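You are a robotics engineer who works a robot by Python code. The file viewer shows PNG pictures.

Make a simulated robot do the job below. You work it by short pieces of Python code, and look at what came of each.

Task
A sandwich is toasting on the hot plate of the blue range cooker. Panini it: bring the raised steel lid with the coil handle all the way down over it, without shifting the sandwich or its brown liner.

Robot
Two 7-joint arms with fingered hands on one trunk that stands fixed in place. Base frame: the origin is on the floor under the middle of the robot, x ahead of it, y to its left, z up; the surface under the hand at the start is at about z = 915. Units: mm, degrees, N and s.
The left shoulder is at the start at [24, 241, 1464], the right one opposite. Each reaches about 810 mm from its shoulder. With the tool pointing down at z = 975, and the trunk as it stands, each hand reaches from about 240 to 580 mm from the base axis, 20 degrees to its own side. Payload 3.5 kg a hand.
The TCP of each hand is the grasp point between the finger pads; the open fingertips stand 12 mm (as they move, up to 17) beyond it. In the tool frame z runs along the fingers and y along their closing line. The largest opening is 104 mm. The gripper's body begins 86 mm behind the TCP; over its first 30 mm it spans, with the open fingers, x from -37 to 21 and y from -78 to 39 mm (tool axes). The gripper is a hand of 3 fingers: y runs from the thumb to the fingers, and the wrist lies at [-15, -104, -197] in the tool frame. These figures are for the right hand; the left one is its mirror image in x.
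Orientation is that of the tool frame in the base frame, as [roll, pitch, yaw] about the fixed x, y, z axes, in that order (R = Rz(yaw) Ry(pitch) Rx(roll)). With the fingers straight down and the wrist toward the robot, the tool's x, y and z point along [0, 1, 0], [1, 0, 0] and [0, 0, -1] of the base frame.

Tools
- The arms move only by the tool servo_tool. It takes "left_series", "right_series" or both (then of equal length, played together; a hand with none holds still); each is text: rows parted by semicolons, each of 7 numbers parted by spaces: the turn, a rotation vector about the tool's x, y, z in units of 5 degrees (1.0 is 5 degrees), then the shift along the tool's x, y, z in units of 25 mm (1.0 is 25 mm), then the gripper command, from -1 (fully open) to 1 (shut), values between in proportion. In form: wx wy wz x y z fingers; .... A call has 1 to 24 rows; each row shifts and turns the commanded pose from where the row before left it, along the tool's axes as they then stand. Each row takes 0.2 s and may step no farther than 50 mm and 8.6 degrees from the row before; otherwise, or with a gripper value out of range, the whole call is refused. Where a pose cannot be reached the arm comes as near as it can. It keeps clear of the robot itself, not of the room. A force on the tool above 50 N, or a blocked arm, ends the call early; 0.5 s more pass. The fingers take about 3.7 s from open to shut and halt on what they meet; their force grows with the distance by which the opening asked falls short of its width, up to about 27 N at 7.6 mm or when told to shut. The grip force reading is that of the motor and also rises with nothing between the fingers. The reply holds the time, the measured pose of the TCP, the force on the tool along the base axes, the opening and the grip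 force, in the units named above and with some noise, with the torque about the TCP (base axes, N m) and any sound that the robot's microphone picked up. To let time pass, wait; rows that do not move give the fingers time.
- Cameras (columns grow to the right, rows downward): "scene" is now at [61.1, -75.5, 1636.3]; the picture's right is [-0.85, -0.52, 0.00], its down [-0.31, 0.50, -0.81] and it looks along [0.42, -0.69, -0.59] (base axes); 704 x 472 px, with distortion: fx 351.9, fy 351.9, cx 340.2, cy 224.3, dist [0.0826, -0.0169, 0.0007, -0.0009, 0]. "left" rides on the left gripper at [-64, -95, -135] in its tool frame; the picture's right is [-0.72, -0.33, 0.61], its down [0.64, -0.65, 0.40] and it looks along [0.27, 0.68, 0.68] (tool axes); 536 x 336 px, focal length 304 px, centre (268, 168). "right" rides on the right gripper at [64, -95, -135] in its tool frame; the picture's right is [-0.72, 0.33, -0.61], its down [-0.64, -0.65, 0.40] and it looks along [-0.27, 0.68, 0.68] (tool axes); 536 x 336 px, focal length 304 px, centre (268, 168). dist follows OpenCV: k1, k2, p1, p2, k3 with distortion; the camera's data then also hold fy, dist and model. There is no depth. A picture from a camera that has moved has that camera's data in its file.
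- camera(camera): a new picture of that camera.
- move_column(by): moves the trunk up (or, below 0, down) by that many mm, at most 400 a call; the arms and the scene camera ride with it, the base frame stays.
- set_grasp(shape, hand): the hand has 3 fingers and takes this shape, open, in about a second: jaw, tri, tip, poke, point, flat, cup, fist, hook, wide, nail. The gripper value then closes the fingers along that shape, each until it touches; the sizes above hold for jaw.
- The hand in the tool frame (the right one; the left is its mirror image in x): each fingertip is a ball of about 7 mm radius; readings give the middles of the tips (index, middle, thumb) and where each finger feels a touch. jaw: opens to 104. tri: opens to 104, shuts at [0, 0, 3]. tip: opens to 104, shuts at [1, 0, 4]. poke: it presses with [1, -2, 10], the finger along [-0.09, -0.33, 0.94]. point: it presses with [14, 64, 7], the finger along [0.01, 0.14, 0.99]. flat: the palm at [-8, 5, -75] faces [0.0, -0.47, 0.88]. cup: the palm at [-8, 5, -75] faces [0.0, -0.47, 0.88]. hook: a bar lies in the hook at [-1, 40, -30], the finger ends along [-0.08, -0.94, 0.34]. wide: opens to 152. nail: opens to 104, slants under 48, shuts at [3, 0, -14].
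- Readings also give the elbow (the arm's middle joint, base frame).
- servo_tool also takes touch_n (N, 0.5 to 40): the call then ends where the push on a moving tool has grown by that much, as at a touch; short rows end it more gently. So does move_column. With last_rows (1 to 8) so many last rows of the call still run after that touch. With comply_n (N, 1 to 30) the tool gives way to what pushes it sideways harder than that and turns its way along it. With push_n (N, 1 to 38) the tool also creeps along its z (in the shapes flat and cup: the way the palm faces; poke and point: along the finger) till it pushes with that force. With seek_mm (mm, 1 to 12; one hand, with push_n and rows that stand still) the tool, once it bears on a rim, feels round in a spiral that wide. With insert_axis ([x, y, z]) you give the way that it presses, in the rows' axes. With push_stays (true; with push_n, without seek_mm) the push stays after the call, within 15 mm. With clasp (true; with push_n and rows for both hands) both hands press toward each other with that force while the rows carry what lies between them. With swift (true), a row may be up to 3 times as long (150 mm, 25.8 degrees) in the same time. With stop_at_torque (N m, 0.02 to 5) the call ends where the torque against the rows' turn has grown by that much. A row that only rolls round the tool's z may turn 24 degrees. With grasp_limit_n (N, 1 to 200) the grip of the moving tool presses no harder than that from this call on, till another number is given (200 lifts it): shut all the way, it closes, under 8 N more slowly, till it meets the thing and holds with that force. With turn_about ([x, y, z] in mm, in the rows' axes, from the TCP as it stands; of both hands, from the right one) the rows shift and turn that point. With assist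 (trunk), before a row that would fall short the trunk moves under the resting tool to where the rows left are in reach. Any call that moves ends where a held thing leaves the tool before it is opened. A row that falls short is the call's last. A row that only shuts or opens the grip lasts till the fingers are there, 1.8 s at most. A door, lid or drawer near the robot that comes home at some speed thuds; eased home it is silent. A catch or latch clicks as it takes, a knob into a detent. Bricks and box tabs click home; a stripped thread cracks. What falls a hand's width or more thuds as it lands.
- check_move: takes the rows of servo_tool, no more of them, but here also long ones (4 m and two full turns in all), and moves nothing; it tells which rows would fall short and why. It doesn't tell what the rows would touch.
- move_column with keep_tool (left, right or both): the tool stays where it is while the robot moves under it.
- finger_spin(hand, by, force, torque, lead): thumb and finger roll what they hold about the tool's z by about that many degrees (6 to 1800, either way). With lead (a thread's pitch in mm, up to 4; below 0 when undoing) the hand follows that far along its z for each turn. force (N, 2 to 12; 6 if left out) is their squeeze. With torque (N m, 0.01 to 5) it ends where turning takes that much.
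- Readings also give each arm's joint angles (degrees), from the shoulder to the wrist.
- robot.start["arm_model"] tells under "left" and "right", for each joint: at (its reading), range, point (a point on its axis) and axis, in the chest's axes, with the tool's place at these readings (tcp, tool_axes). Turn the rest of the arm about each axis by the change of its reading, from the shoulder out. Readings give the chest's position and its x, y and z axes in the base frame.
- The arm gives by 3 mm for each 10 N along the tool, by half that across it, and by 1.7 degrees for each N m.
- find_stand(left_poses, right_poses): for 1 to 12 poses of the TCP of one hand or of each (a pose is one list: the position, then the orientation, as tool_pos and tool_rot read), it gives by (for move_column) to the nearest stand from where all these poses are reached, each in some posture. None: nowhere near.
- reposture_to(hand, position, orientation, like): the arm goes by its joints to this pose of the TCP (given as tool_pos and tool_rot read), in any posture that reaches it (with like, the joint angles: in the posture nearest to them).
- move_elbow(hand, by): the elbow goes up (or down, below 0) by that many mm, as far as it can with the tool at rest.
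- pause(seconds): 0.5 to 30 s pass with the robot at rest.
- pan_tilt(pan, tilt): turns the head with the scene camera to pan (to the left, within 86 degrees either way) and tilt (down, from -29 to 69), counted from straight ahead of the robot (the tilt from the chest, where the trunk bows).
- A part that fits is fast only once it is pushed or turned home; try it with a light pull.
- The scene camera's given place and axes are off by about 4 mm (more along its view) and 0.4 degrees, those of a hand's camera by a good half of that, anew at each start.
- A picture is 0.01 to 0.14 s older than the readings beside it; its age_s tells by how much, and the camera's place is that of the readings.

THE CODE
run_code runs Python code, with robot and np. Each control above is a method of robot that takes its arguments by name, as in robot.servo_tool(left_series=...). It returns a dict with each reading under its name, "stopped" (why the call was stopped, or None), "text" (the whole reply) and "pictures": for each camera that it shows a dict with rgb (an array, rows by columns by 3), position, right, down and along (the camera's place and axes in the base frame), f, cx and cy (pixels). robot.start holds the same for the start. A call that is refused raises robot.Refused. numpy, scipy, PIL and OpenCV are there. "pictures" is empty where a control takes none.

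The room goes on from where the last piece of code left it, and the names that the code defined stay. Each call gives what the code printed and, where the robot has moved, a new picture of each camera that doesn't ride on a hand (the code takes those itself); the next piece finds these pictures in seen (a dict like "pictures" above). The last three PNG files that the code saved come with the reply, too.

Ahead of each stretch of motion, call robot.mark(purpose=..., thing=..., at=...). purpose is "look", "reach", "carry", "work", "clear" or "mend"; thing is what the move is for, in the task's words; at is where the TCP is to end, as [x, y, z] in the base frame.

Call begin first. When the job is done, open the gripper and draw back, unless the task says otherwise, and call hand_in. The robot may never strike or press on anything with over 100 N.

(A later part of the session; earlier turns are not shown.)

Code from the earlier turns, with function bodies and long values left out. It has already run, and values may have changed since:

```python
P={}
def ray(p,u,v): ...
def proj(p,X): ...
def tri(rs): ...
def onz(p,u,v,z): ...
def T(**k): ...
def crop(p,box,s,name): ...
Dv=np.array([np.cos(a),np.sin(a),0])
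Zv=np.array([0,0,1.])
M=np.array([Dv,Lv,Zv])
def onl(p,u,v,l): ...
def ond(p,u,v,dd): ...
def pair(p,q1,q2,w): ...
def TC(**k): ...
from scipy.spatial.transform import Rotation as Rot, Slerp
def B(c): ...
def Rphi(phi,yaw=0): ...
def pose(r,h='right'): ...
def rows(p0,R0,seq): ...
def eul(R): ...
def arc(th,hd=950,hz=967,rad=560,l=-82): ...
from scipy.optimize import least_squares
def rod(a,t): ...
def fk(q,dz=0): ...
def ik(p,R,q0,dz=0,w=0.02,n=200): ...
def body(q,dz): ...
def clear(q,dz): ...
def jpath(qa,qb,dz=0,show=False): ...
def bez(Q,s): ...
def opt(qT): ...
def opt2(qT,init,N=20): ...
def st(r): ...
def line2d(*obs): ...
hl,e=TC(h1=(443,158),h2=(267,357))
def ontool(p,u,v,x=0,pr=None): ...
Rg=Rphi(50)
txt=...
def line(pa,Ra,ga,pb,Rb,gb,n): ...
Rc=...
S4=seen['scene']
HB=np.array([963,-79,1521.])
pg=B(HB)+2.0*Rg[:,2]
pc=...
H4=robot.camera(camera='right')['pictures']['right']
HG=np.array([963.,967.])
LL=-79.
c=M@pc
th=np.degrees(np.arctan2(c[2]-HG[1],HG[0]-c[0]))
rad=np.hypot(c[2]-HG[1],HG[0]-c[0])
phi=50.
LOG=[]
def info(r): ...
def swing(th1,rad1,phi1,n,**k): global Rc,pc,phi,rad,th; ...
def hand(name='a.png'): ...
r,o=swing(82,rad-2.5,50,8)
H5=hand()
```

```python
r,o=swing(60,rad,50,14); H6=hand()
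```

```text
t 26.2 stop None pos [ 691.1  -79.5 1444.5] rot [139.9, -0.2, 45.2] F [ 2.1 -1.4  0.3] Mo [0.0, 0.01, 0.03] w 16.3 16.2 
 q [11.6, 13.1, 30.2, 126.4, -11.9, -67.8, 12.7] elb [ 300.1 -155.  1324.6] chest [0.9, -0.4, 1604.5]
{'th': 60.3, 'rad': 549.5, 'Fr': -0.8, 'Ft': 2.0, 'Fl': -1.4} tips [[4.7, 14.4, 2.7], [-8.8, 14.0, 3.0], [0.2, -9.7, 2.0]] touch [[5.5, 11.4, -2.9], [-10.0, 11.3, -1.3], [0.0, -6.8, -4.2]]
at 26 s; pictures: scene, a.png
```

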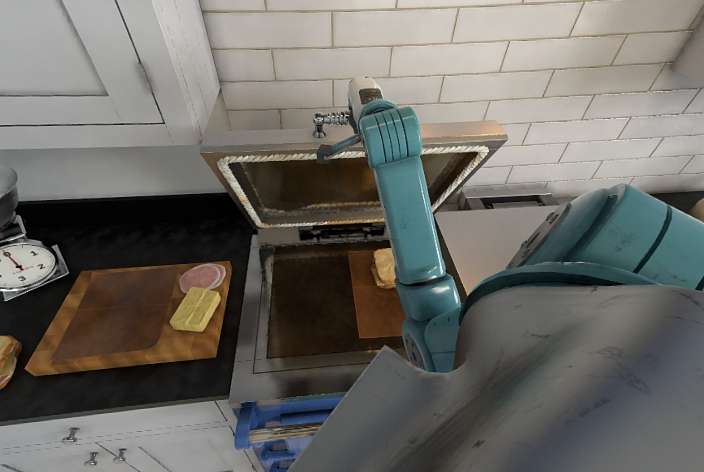

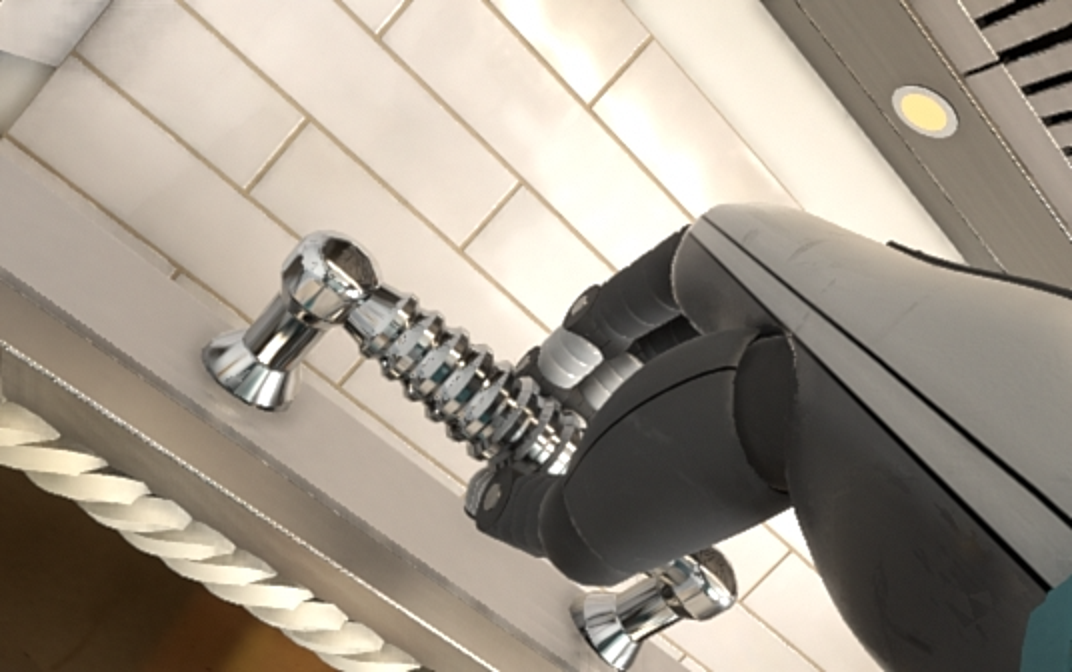

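```python
def bar(h,a,b,w=141.):
    A,Bq=pair(h,(a[0]/2,a[1]/2),(b[0]/2,b[1]/2),w); c=(A+Bq)/2
    return c,np.degrees(np.arctan2(c[2]-HG[1],HG[0]-c[0])),np.hypot(c[2]-HG[1],HG[0]-c[0])
for h,a,b,rr in [(H4,(312,293),(677,593),None),(H5,(312,287),(682,586),LOG[0][1]),(H6,(329,277),(699,584),LOG[1][1])]:
    c,t_,r_=bar(h,a,b); print(c,round(t_,1),round(r_,1), (pose(rr)[1].T@(B(c)-pose(rr)[0])) if rr else Rg.T@(B(c)-B([964.3,-79.8,1520.4])))
seq=[(arc(t_,963,967,556,LL),Rphi(50),0) for t_ in np.linspace(57,-3,21)]
print(robot.check_move(right_series=rows(pc,Rc,seq))['text'])
seq=[(arc(t_,963,967,570,LL),Rphi(50),0) for t_ in np.linspace(57,-3,21)]
print(robot.check_move(right_series=rows(pc,Rc,seq))['text'])
```

```text
[ 965.2  -79.7 1519.6] 90.2 552.6 [0.1 0.2 1.2]
[ 889.3  -79.3 1515.7] 82.3 553.6 [ 1.3  0.5 -0.8]
[ 687.9  -81.1 1450.3] 60.4 556.1 [-1.5  1.3 -6.5]
every row is in reach
right fingertips at the last pose, as now bent (base frame): [[246.0, -351.0, 945.0], [235.0, -362.0, 945.0], [229.0, -341.0, 930.0]]
every row is in reach
right fingertips at the last pose, as now bent (base frame): [[236.0, -342.0, 944.0], [225.0, -352.0, 944.0], [219.0, -332.0, 930.0]]
at 26 s; pictures: scene
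```

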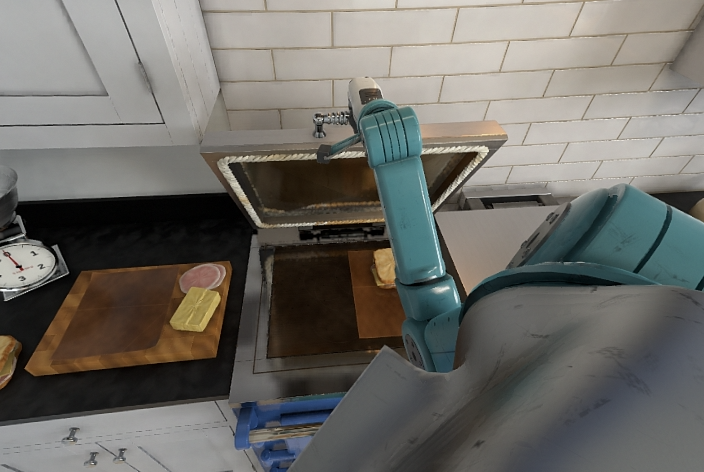

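```python
r,o=swing(30,552.5,50,18); H7=hand()
```

```text
t 30.2 stop None pos [ 485.1  -80.4 1243.4] rot [139.9, -0.1, 45.1] F [ 2.4 -1.6  0.6] Mo [0.05, -0.01, -0.04] w 9.1 16.3 
 q [-39.6, 12.9, -2.0, 129.8, -66.2, -55.5, 82.0] elb [ 115.1 -321.7 1360.4] chest [0.5, -0.4, 1604.7]
{'th': 30.0, 'rad': 552.0, 'Fr': -1.8, 'Ft': 1.7, 'Fl': -1.6} tips [[6.5, 8.0, 1.8], [-10.1, 6.7, 1.9], [0.0, -6.3, 0.6]] touch [[6.5, 13.5, -12.2], [-10.4, 8.6, -6.2], [0.0, -6.7, -11.0]]
at 30 s; pictures: scene, a.png
```

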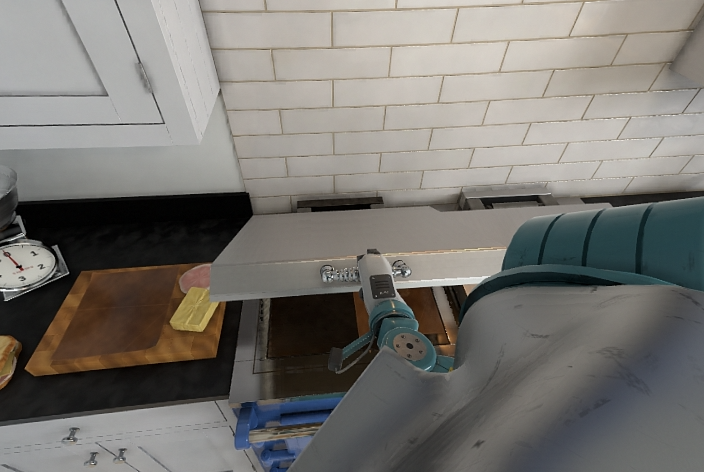

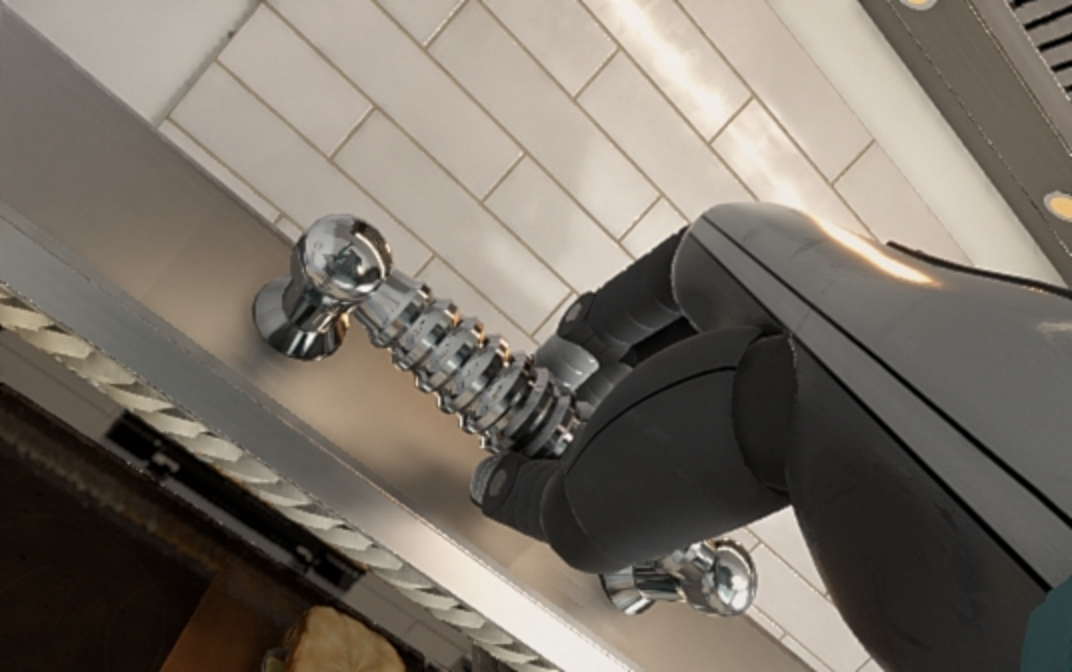

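```python
PTS=[bar(H4,(312,293),(677,593))[0],bar(H5,(312,287),(682,586))[0],bar(H6,(329,277),(699,584))[0]]
c,t_,r_=bar(H7,(342,260),(718,578)); PTS.append(c); print(c,t_,r_,pose(r)[1].T@(B(c)-pose(r)[0]))
def fit(PTS):
    A=np.array(PTS)
    s=least_squares(lambda x:np.r_[np.hypot(A[:,0]-x[0],A[:,2]-x[1])-x[2],0.03*(x[:2]-[963,967])],[963,967,555]); return s.x,s.fun
x,f_=fit(PTS); print(x,f_)
for t_ in (30,20,10,5,0,-3):
    u=np.array([-np.cos(np.radians(t_)),np.sin(np.radians(t_))]); print(t_,x[2]+(x[:2]-HG)@u)
print('sandwich',TC(scene=(714,557),s1=(815,948)) )
P['s4']=S4
print('sandwich',TC(scene=(714,557),s4=(786,527)),TC(scene=(714,557),s4=(786,527),s1=(815,948)))
crop(S4,(340,230,460,350),8,'b.png')
```

```text
[ 479.5  -81.5 1255. ] 30.778304583631574 562.7454295557746 [ -1.1   3.1 -12.5]
[959.4 952.6 567.1] [-0.1  0.3 -0.2  0.1 -0.1 -0.4]
30 563.0394174629934
20 565.5714849546486
10 568.1505136047502
5 569.4331406998261
0 570.6981409328165
-3 571.4446673889282
sandwich (array([1215.9, -352.2,  483.2]), [6.8, 6.8])
sandwich (array([ 698.2, -197.7, 1015.6]), [0.1, 0.1]) (array([ 662.6, -181.6, 1063.2]), [8.3, 4.4, 12.1])
at 30 s; pictures: b.png
```

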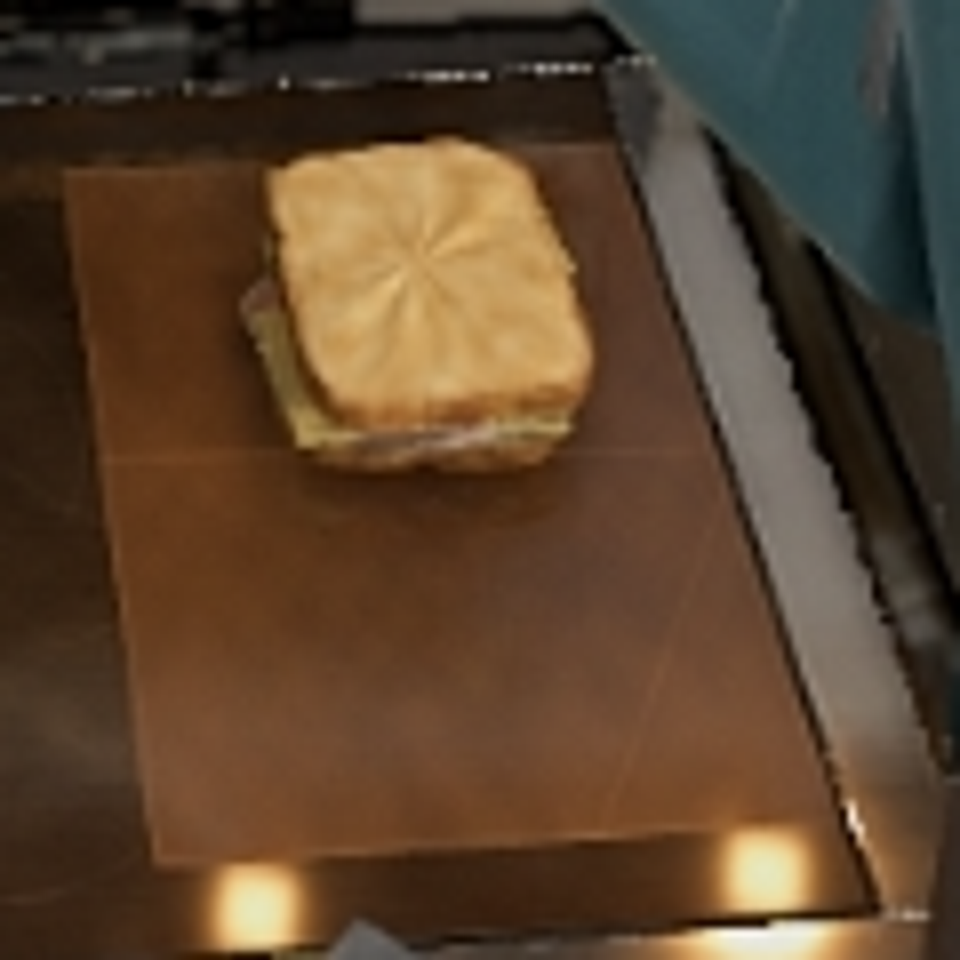

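```python
robot.mark(purpose="work",thing="steel lid with the coil handle",at=[float(v) for v in arc(-0.7,963,967,565,LL)])
r,o=swing(15,558.3,50,10)
if not r['stopped'] and abs(o['Fr'])<8 and abs(o['Ft'])<8:
    r,o=swing(4,563,50,14,touch_n=7)
H8=hand(); print(r['text'][-300:])
```

```text
t 32.5 stop None pos [ 426.7  -80.3 1113.1] rot [139.8, -0.2, 45.2] F [ 2.  -1.8 -0.4] Mo [0.04, -0.06, -0.03] w 8.1 15.8 
 q [-36.1, 13.7, -16.2, 100.8, -88.2, -62.4, 114.6] elb [ 121.8 -309.6 1350. ] chest [0.5, -0.3, 1604.3]
{'th': 15.2, 'rad': 555.8, 'Fr': -2.0, 'Ft': 0.1, 'Fl': -1.8} tips [[5.2, 6.4, 1.8], [-10.3, 4.1, 1.4], [0.0, -6.3, 0.6]] touch [[6.2, 14.0, -14.0], None, [0.0, -7.2, -12.7]]
t 37.2 stop None pos [ 405.4  -79.8 1006.9] rot [139.8, -0.2, 45.2] F [ 4.2 -0.6 -0.4] Mo [0.04, -0.08, -0.01] w 6.7 16.2 
 q [-22.6, 10.7, -25.5, 66.3, -95.1, -69.3, 137.6] elb [ 150.1 -249.  1319.3] chest [0.7, -0.6, 1604.8]
{'th': 4.1, 'rad': 559.0, 'Fr': -4.2, 'Ft': -0.1, 'Fl': -0.6} tips [[5.2, 6.4, 1.8], [-10.3, 4.1, 1.4], [-0.4, -4.1, 0.6]] touch [[7.3, 14.2, -16.1], None, [0.7, -8.2, -18.9]]
.3, 137.6]
right_elbow: [-69.9, -282.2, 1319.3]
right joints allow a turn about the tool's z of: [50.0, -350.0]
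trunk travel left (down, up): [-699.0, 55.0]
chest position: [0.7, -0.6, 1604.8]
chest axes: [[1.0, 0.0, -0.0012], [0.0, 1.0, 0.0005], [0.0012, -0.0005, 1.0]]
head pan, tilt: [-49.9, 43.9]
at 37 s; pictures: scene, a.png
```

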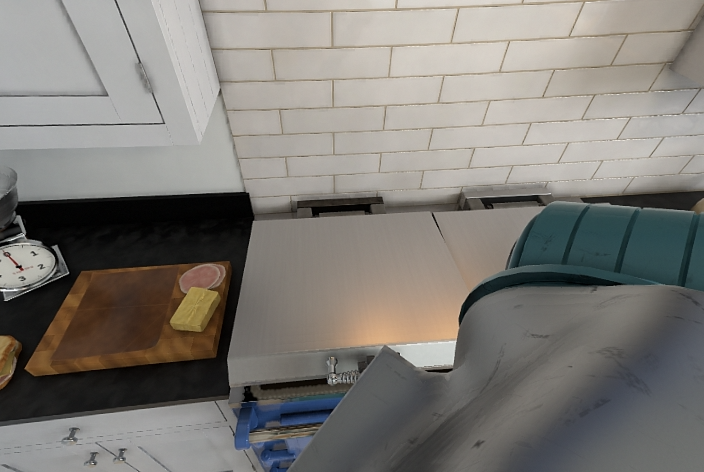

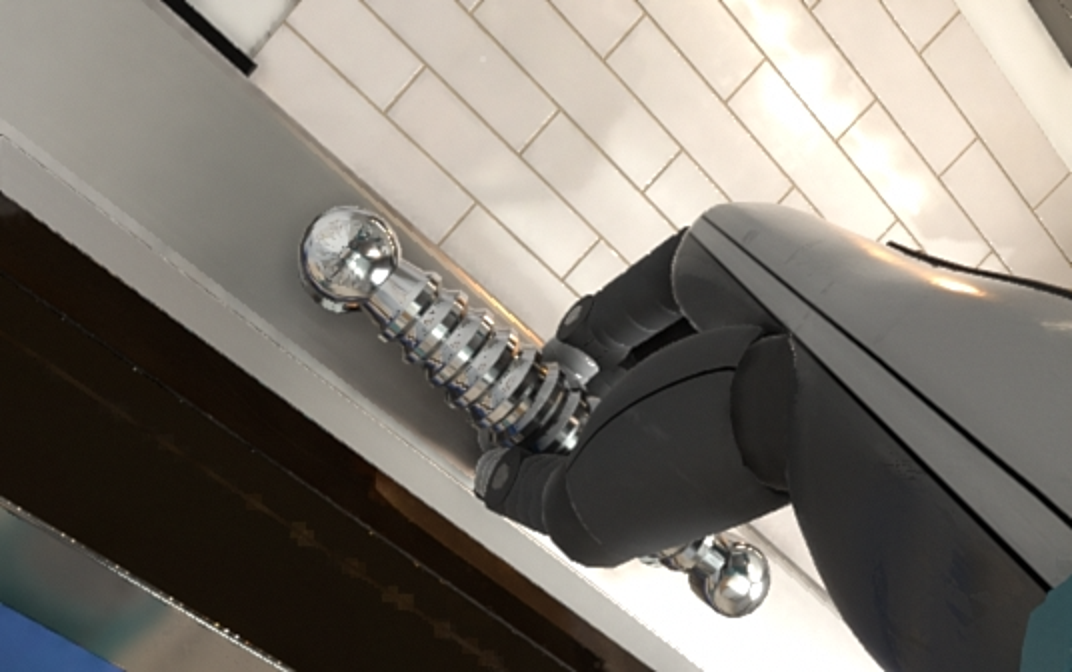

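```python
c,t_,r_=bar(H8,(350,254),(733,578)); print(c,t_,r_,pose(r)[1].T@(B(c)-pose(r)[0]))
r,o=swing(-3,562,50,16,touch_n=7)
H9=hand(); print(r['text'][:200],r['text'][-400:])
```

```text
[ 394.2  -81.5 1022.9] 5.617427750548317 571.567508474491 [ -1.6   1.8 -19.5]
t 40.1 stop stopped in row 12 (right hand): the force on the tool changed by as much as was asked; the commanded pose now lies on the row's line, as far along as the tool got pos [403.3 -78.8 969.7] rot [139.9, -0.4, 45.2] F [ 1.3 -0.4  3.4] Mo [0.06, 0.16, -0.02] w 6.6 15.7 
 q [-14.3, 7.3, -28.0, 46.9, -97.6, -71.0, 148.9] elb [ 168.2 -206.5 1305.3] chest [0.2, -0.1, 1605.1]
{'th': 0.3, 'rad': 559.7, 'Fr': -1.3, 'Ft': 3.4, 'Fl': -0.4} tips [[5.2, 6.4, 1.8], [-9.8, 5.9, 0.6], [-0.2, -1.5, -0.6]] touch [[8.2, 17.0, -23.0], None, [0.0, -4.7, -23.1]]
t: 40.1
left_tool_pos: [343.6, -47.8, 1857.1]
left_tool_rot: [180.0, -0.1, 90.1]
left_contact_force: [-0.2, -1.1, 0.0]
left_moment: [0.03, 0.02, 0.0]
left_grip_width: 103.8
left_grip_force: 0.1
left_s low a turn about the tool's z of: [40.0, -100.0]
trunk travel left (down, up): [-699.0, 55.0]
chest position: [0.2, -0.1, 1605.1]
chest axes: [[1.0, 0.0, -0.0009], [0.0, 1.0, -0.0001], [0.0009, 0.0001, 1.0]]
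head pan, tilt: [-49.9, 43.9]
stopped in row 12 (right hand): the force on the tool changed by as much as was asked; the commanded pose now lies on the row's line, as far along as the tool got
at 40 s; pictures: scene, a.png
```

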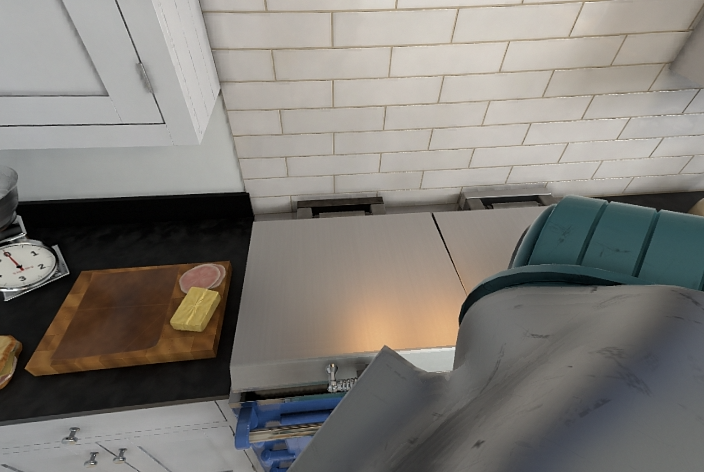

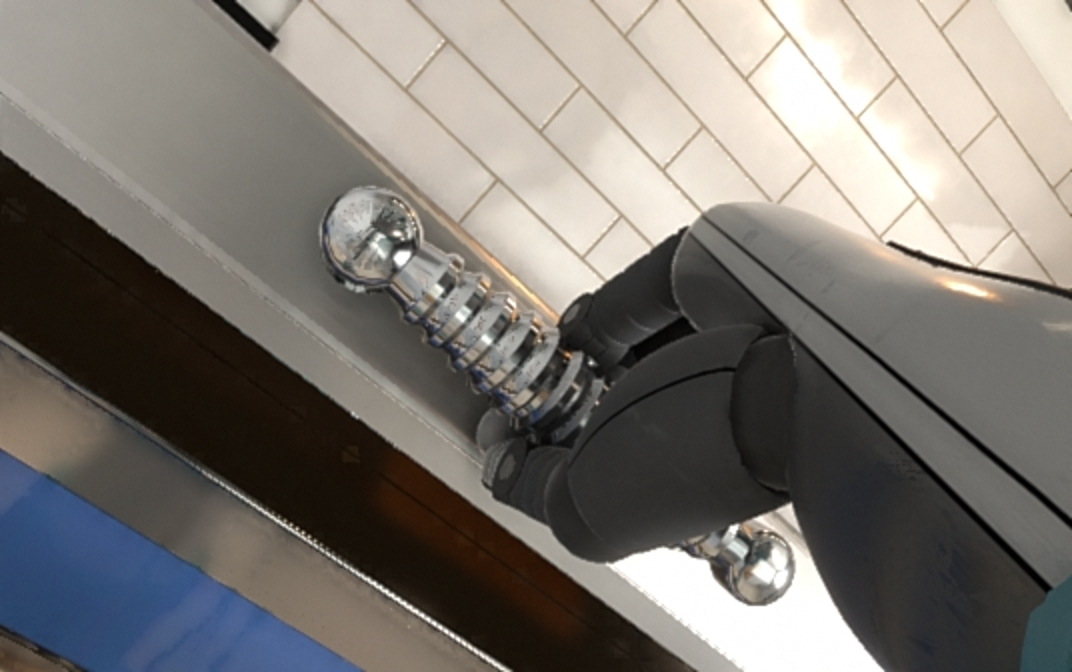

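```python
c,t_,r_=bar(H9,(372,236),(757,566)); print(c,t_,r_,pose(r)[1].T@(B(c)-pose(r)[0]))
PTS=PTS[:4]+[bar(H8,(350,254),(733,578))[0],c]; x,f_=fit(PTS); print(x,f_,[round(np.degrees(np.arctan2(p[2]-x[1],x[0]-p[0])),1) for p in PTS])
def avg(cam,n=6):
    ps=[robot.camera(camera=cam)['pictures'][cam] for _ in range(n)]; p=dict(ps[-1]); p['rgb']=np.mean([q['rgb'] for q in ps],0).astype(np.uint8); return p
S5=avg('scene'); H9=avg('right'); L5=avg('left')
crop(S5,(210,185,550,430),4,'a.png')
g=dict(H9); g['rgb']=(255*(H9['rgb']/255.)**0.5).astype(np.uint8); crop(g,(0,0,400,336),3,'b.png')
crop(L5,(400,60,536,336),4,'c.png')
```

```text
[391.4 -81.2 992.1] 2.510207132558114 572.126677435271 [ -2.2   5.3 -24.7]
[961.8 947.7 572.2] [-0.3  0.4  0.2 -0.4  0.4 -0.1 -0.  -0.6] [np.float64(90.3), np.float64(82.7), np.float64(61.4), np.float64(32.5), np.float64(7.6), np.float64(4.4)]
at 40 s; pictures: a.png, b.png, c.png
```

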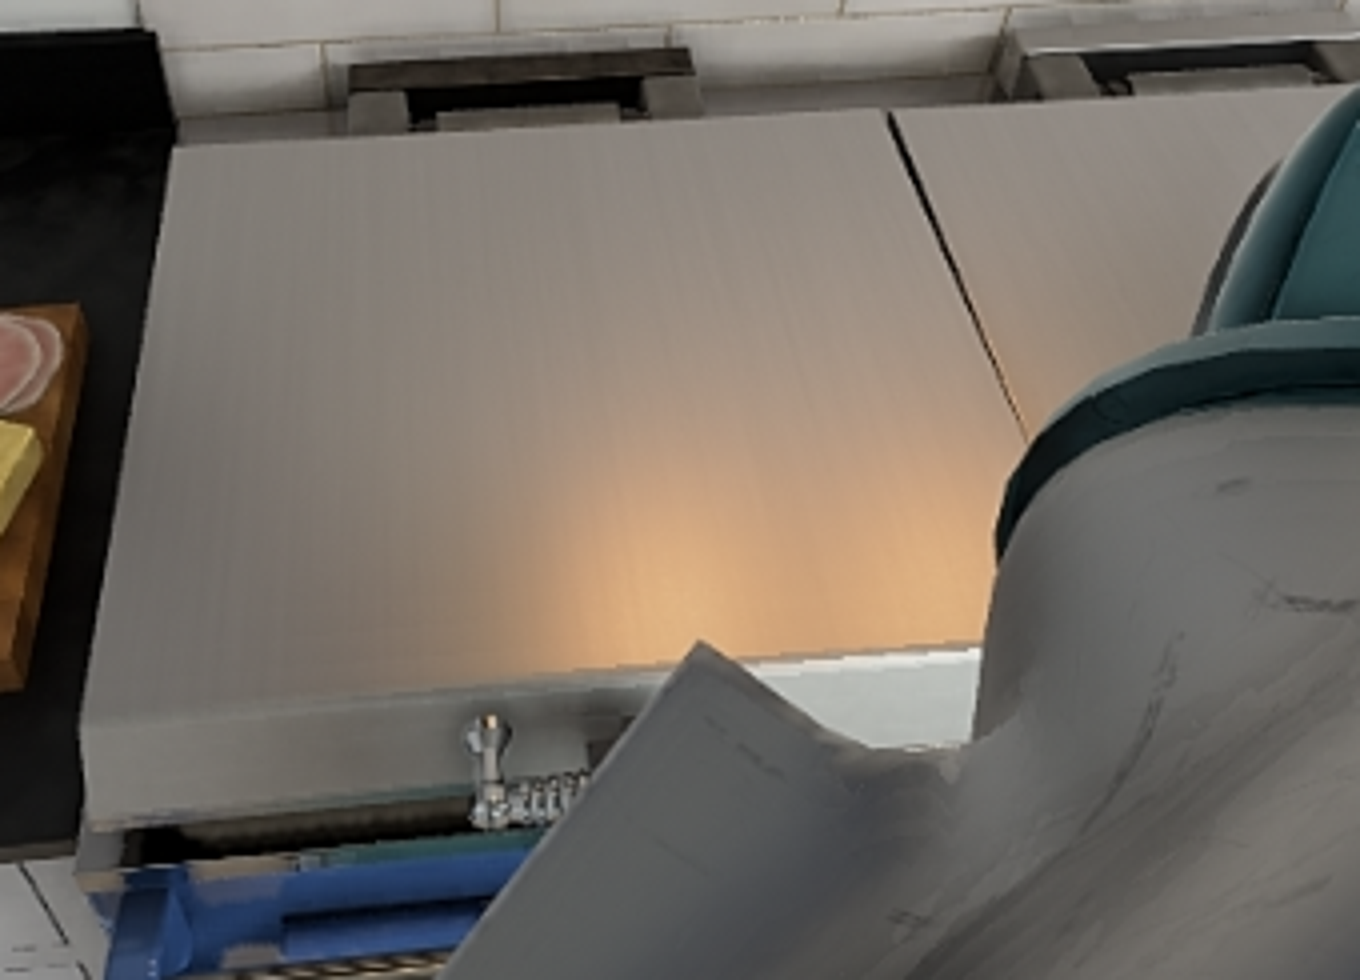

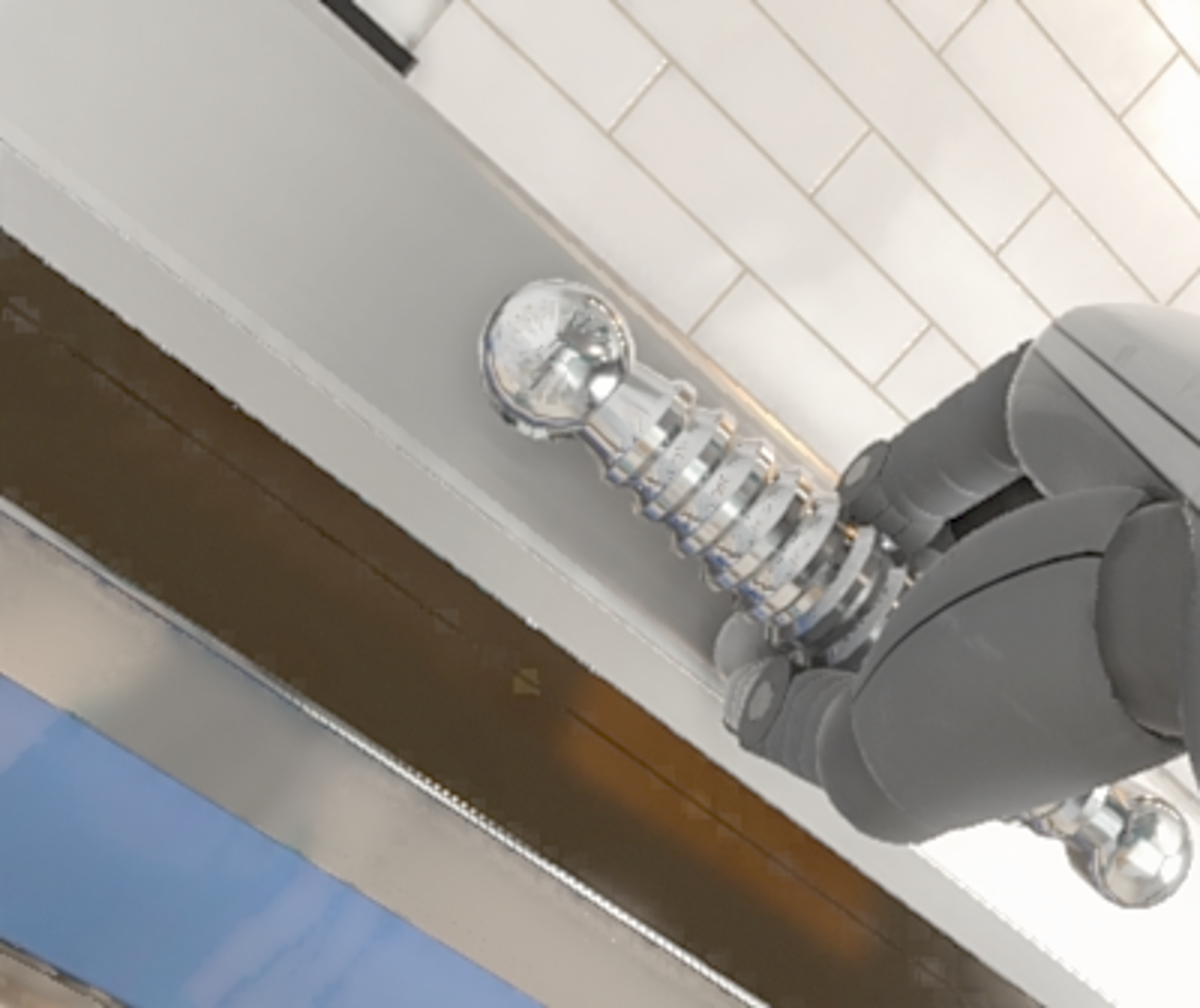

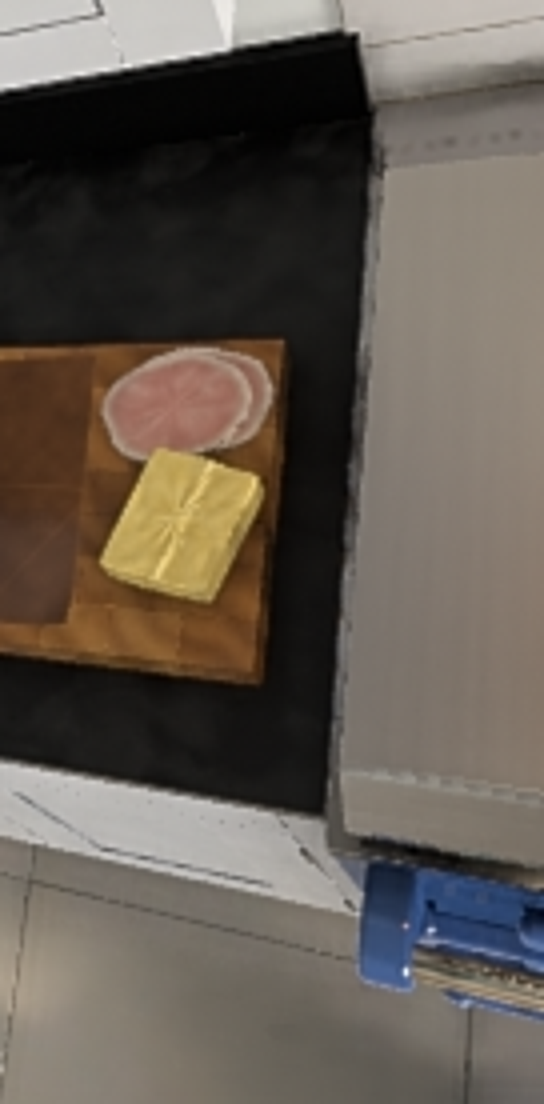

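```python
pn,Rn=pose(r)
robot.mark(purpose="work",thing="steel lid with the coil handle",at=[float(v) for v in pn-[0,0,20]])
seq=[(pn-Zv*1.5*i-Dv*min(4,1.0*i),Rg,1) for i in range(1,17)]
r=robot.servo_tool(right_series=rows(pn,Rg,seq),touch_n=11); st(r); info(r)
H10=hand(); S6=avg('scene'); crop(S6,(210,185,550,430),4,'b.png'); print([l for l in r['text'].split('\n') if 'sound' in l or 'click' in l])
```

```text
t 43.6 stop stopped in row 15 (right hand): the force on the tool changed by as much as was asked; the commanded pose now lies on the row's line, as far along as the tool got pos [403.1 -78.3 953.2] rot [139.7, -0.7, 44.9] F [ 1.7 -2.1  6.8] Mo [0.09, 0.13, 0.0] w 6.5 16.6 
 q [-8.4, 4.2, -29.6, 32.9, -99.1, -72.8, 156.9] elb [ 177.4 -176.1 1302.4] chest [0.1, -0.1, 1605.1]
{'th': -1.4, 'rad': 560.1, 'Fr': -1.9, 'Ft': 6.8, 'Fl': -2.1} tips [[5.0, 7.9, 1.6], [-9.8, 5.9, 0.6], [0.0, -0.5, -0.4]] touch [[6.9, 18.3, -23.6], None, [-0.4, -4.7, -23.3]]
[]
at 44 s; pictures: scene, a.png, b.png
```

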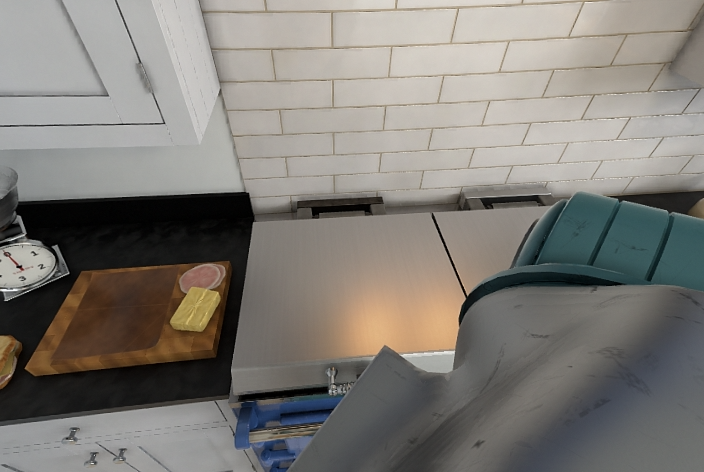

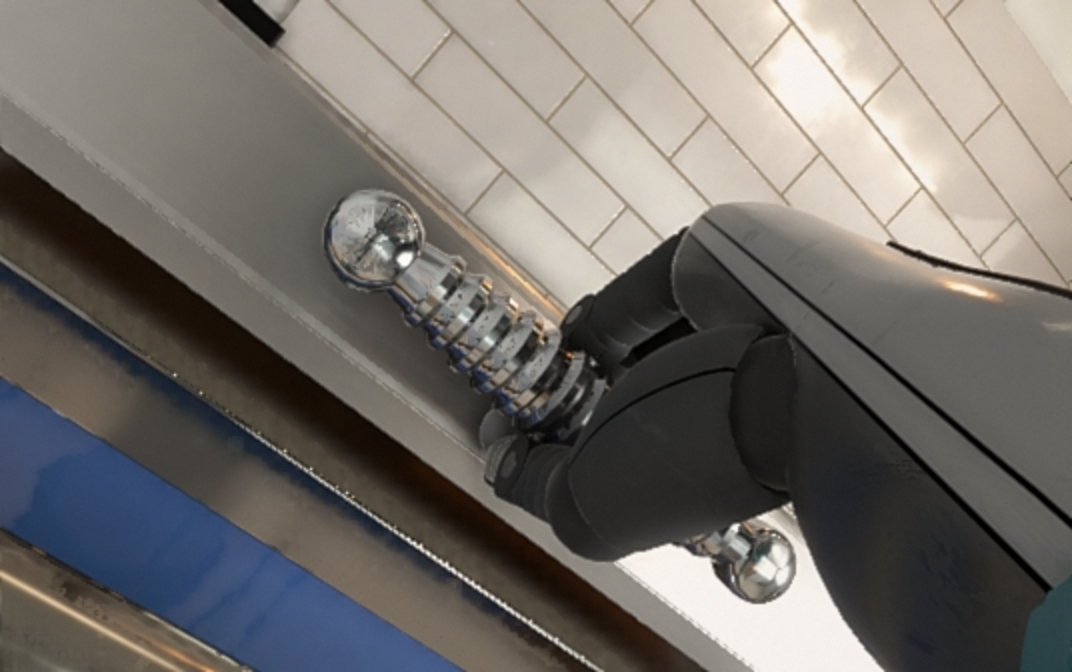

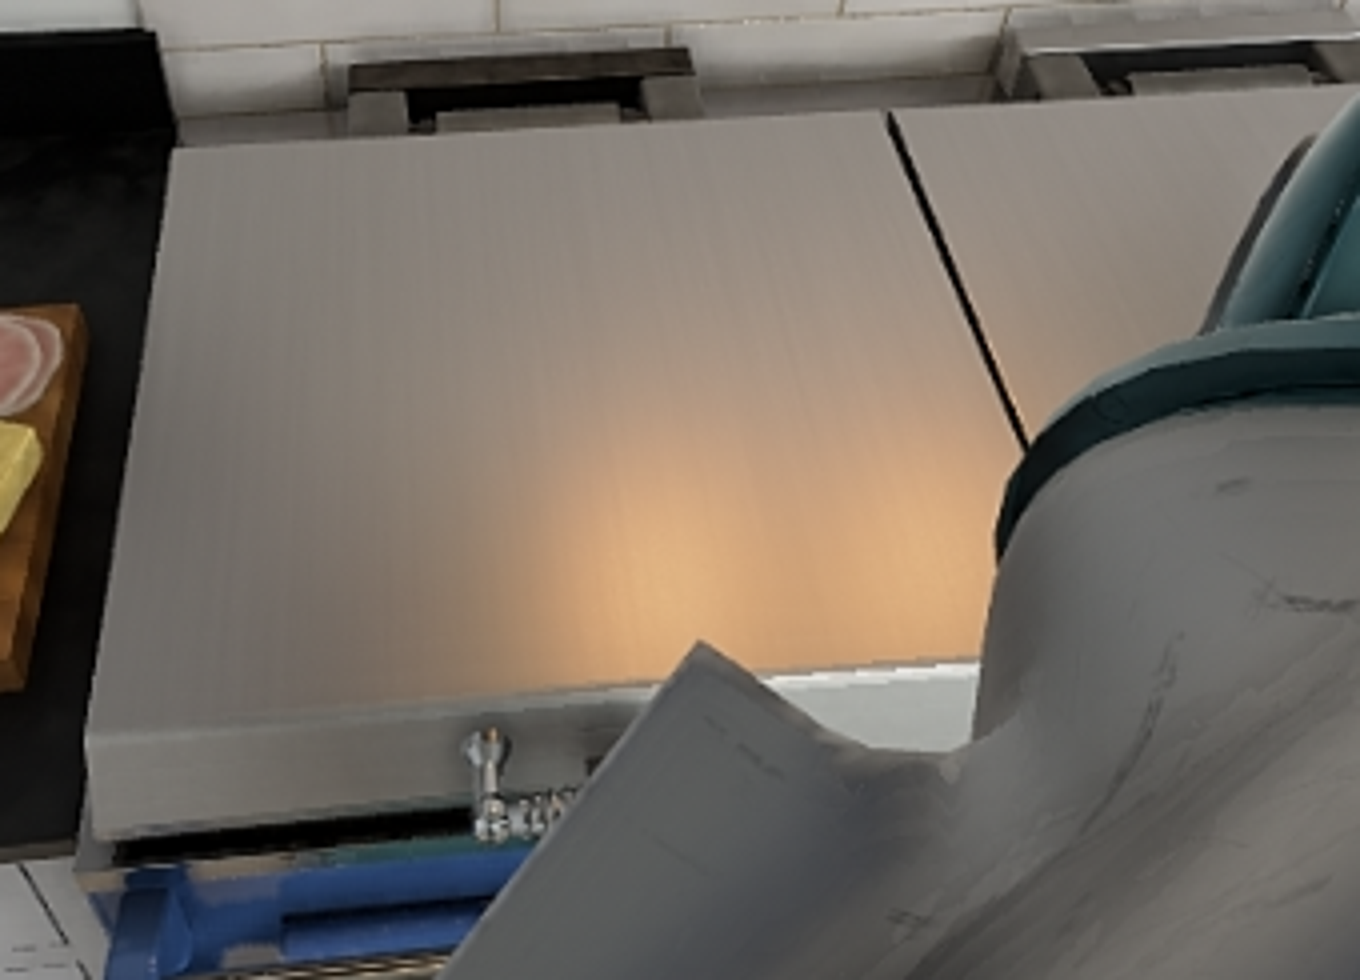

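```python
def seam(p):
    im=(p['rgb'].astype(float)/255).mean(2)**2.2; out=[]
    for v in range(218,292,2):
        u=int(round(210+ (893+(v-185-118/4)*4*(1022-893)/(440-118))/4))
        a=im[v,u-7:u+8]; bg=np.linspace(a[:3].mean(),a[-3:].mean(),15); dk=1-a/bg; w=dk.sum()
        A=M@onz(p,u-w/2,v,980); Bq=M@onz(p,u+w/2,v,980); out.append((A[0],A[1]-Bq[1]))
    out=np.array(out); k=np.polyfit(out[:,0],out[:,1],1); return round(k[0]*1000,1),np.polyval(k,[930,640])
print(seam(S5),seam(S6))
c=bar(H10,(375,238),(757,564))[0]; print(c,pose(r)[1].T@(B(c)-pose(r)[0]))
P['h8'],P['h9'],P['h10'],P['s6']=H8,H9,H10,S6
print('cooker top front edge',line2d(('h8',100,562),('h10',250,430)),line2d(('h10',250,430),('s6',420+2*300/4,370+2*853/4)))
print('lid lower edge',line2d(('h10',200,298),('s6',420+2*300/4,370+2*824/4)))
for dd in (415,420,425): print(ond(H10,100,149,dd))
g=avg('right'); g['rgb']=(255*(g['rgb']/255.)**0.5).astype(np.uint8); crop(g,(0,0,400,336),3,'b.png')
print(r['right_joint angles'])
```

```text
(np.float64(22.1), array([8.2, 1.8])) (np.float64(12.2), array([8.9, 5.4]))
[390.8 -80.7 974.9] [ -2.1   4.7 -24.5]
cooker top front edge (array([410.9,   0. , 909.8]), [0.0, 0.0]) (array([415.8,   0. , 907.3]), [0.0, 0.0])
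lid lower edge (array([423.9,   0. , 926.4]), [0.0, 0.0])
[415.   13.9 929.8]
[420.   14.7 927.9]
[425.   15.5 926. ]
[-8.4, 4.2, -29.6, 32.9, -99.1, -72.8, 156.9]
at 44 s; pictures: b.png
```

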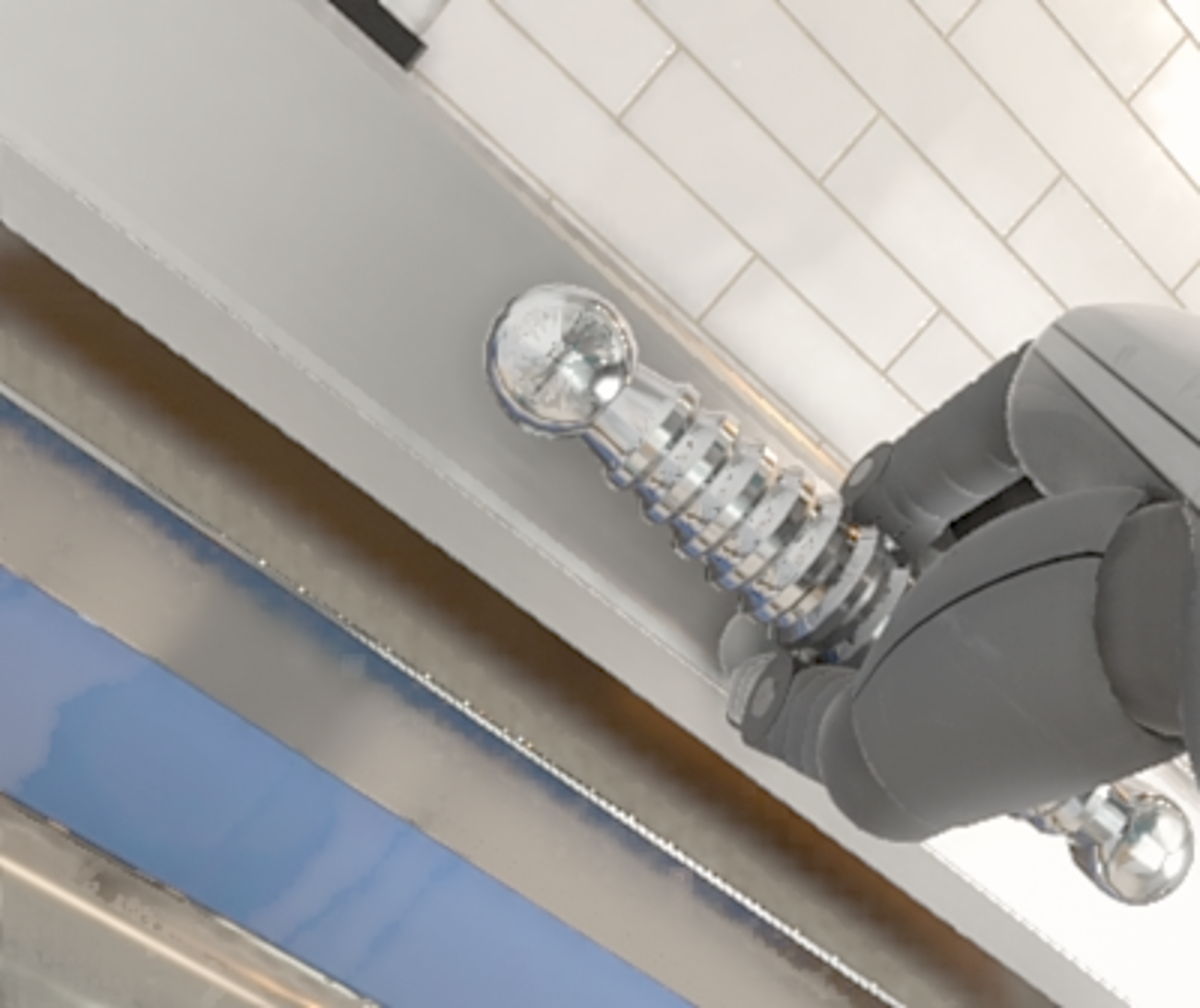

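```python
pn,Rn=pose(r)
bt=np.array([0,4.7,-24.5]); b0=pn+Rg@bt
seq=[]
for i in range(1,15):
    R_=Rphi(50+6*i/14); seq.append((b0-Zv*1.5*i-R_@bt,R_,1))
txt=robot.check_move(right_series=rows(pn,Rg,seq))['text']; print(txt)
if txt.startswith('every'):
    robot.mark(purpose="work",thing="steel lid with the coil handle",at=[float(v) for v in seq[-1][0]])
    r=robot.servo_tool(right_series=rows(pn,Rg,seq),touch_n=14,grasp_limit_n=22); st(r); info(r)
    H11=hand(); S7=avg('scene'); crop(S7,(210,185,550,430),4,'b.png'); print(seam(S7)); print(r['text'][-350:])
```

```text
every row is in reach
right fingertips at the last pose, as now bent (base frame): [[236.0, -340.0, 931.0], [224.0, -349.0, 931.0], [227.0, -338.0, 928.0]]
t 46.3 stop stopped in row 10 (right hand): the held thing left the tool; the commanded pose is now the measured one pos [402.7 -78.6 942.2] rot [143.1, -1.0, 44.4] F [-0.6 -1.3  8. ] Mo [0.04, 0.19, -0.09] w 4.1 22.5 
 q [-8.3, 4.5, -29.1, 33.6, -97.4, -69.2, 156.1] elb [ 180.7 -176.4 1303.5] chest [-0.7, -0.9, 1604.3]
{'th': -2.5, 'rad': 560.9, 'Fr': 0.2, 'Ft': 8.0, 'Fl': -1.3} tips [[6.3, 8.4, 3.4], [-11.2, 3.7, 0.3], [0.4, 1.9, -0.7]] touch [[8.9, 19.0, -25.1], [-12.6, 19.1, 1.4], None]
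(np.float64(7.6), array([9.2, 7. ]))
ight joints allow a turn about the tool's z of: [30.0, -350.0]
trunk travel left (down, up): [-699.0, 55.0]
chest position: [-0.7, -0.9, 1604.3]
chest axes: [[1.0, 0.0, -0.0003], [0.0, 1.0, 0.0], [0.0003, 0.0, 1.0]]
head pan, tilt: [-49.9, 43.9]
stopped in row 10 (right hand): the held thing left the tool; the commanded pose is now the measured one
at 46 s; pictures: scene, a.png, b.png
```

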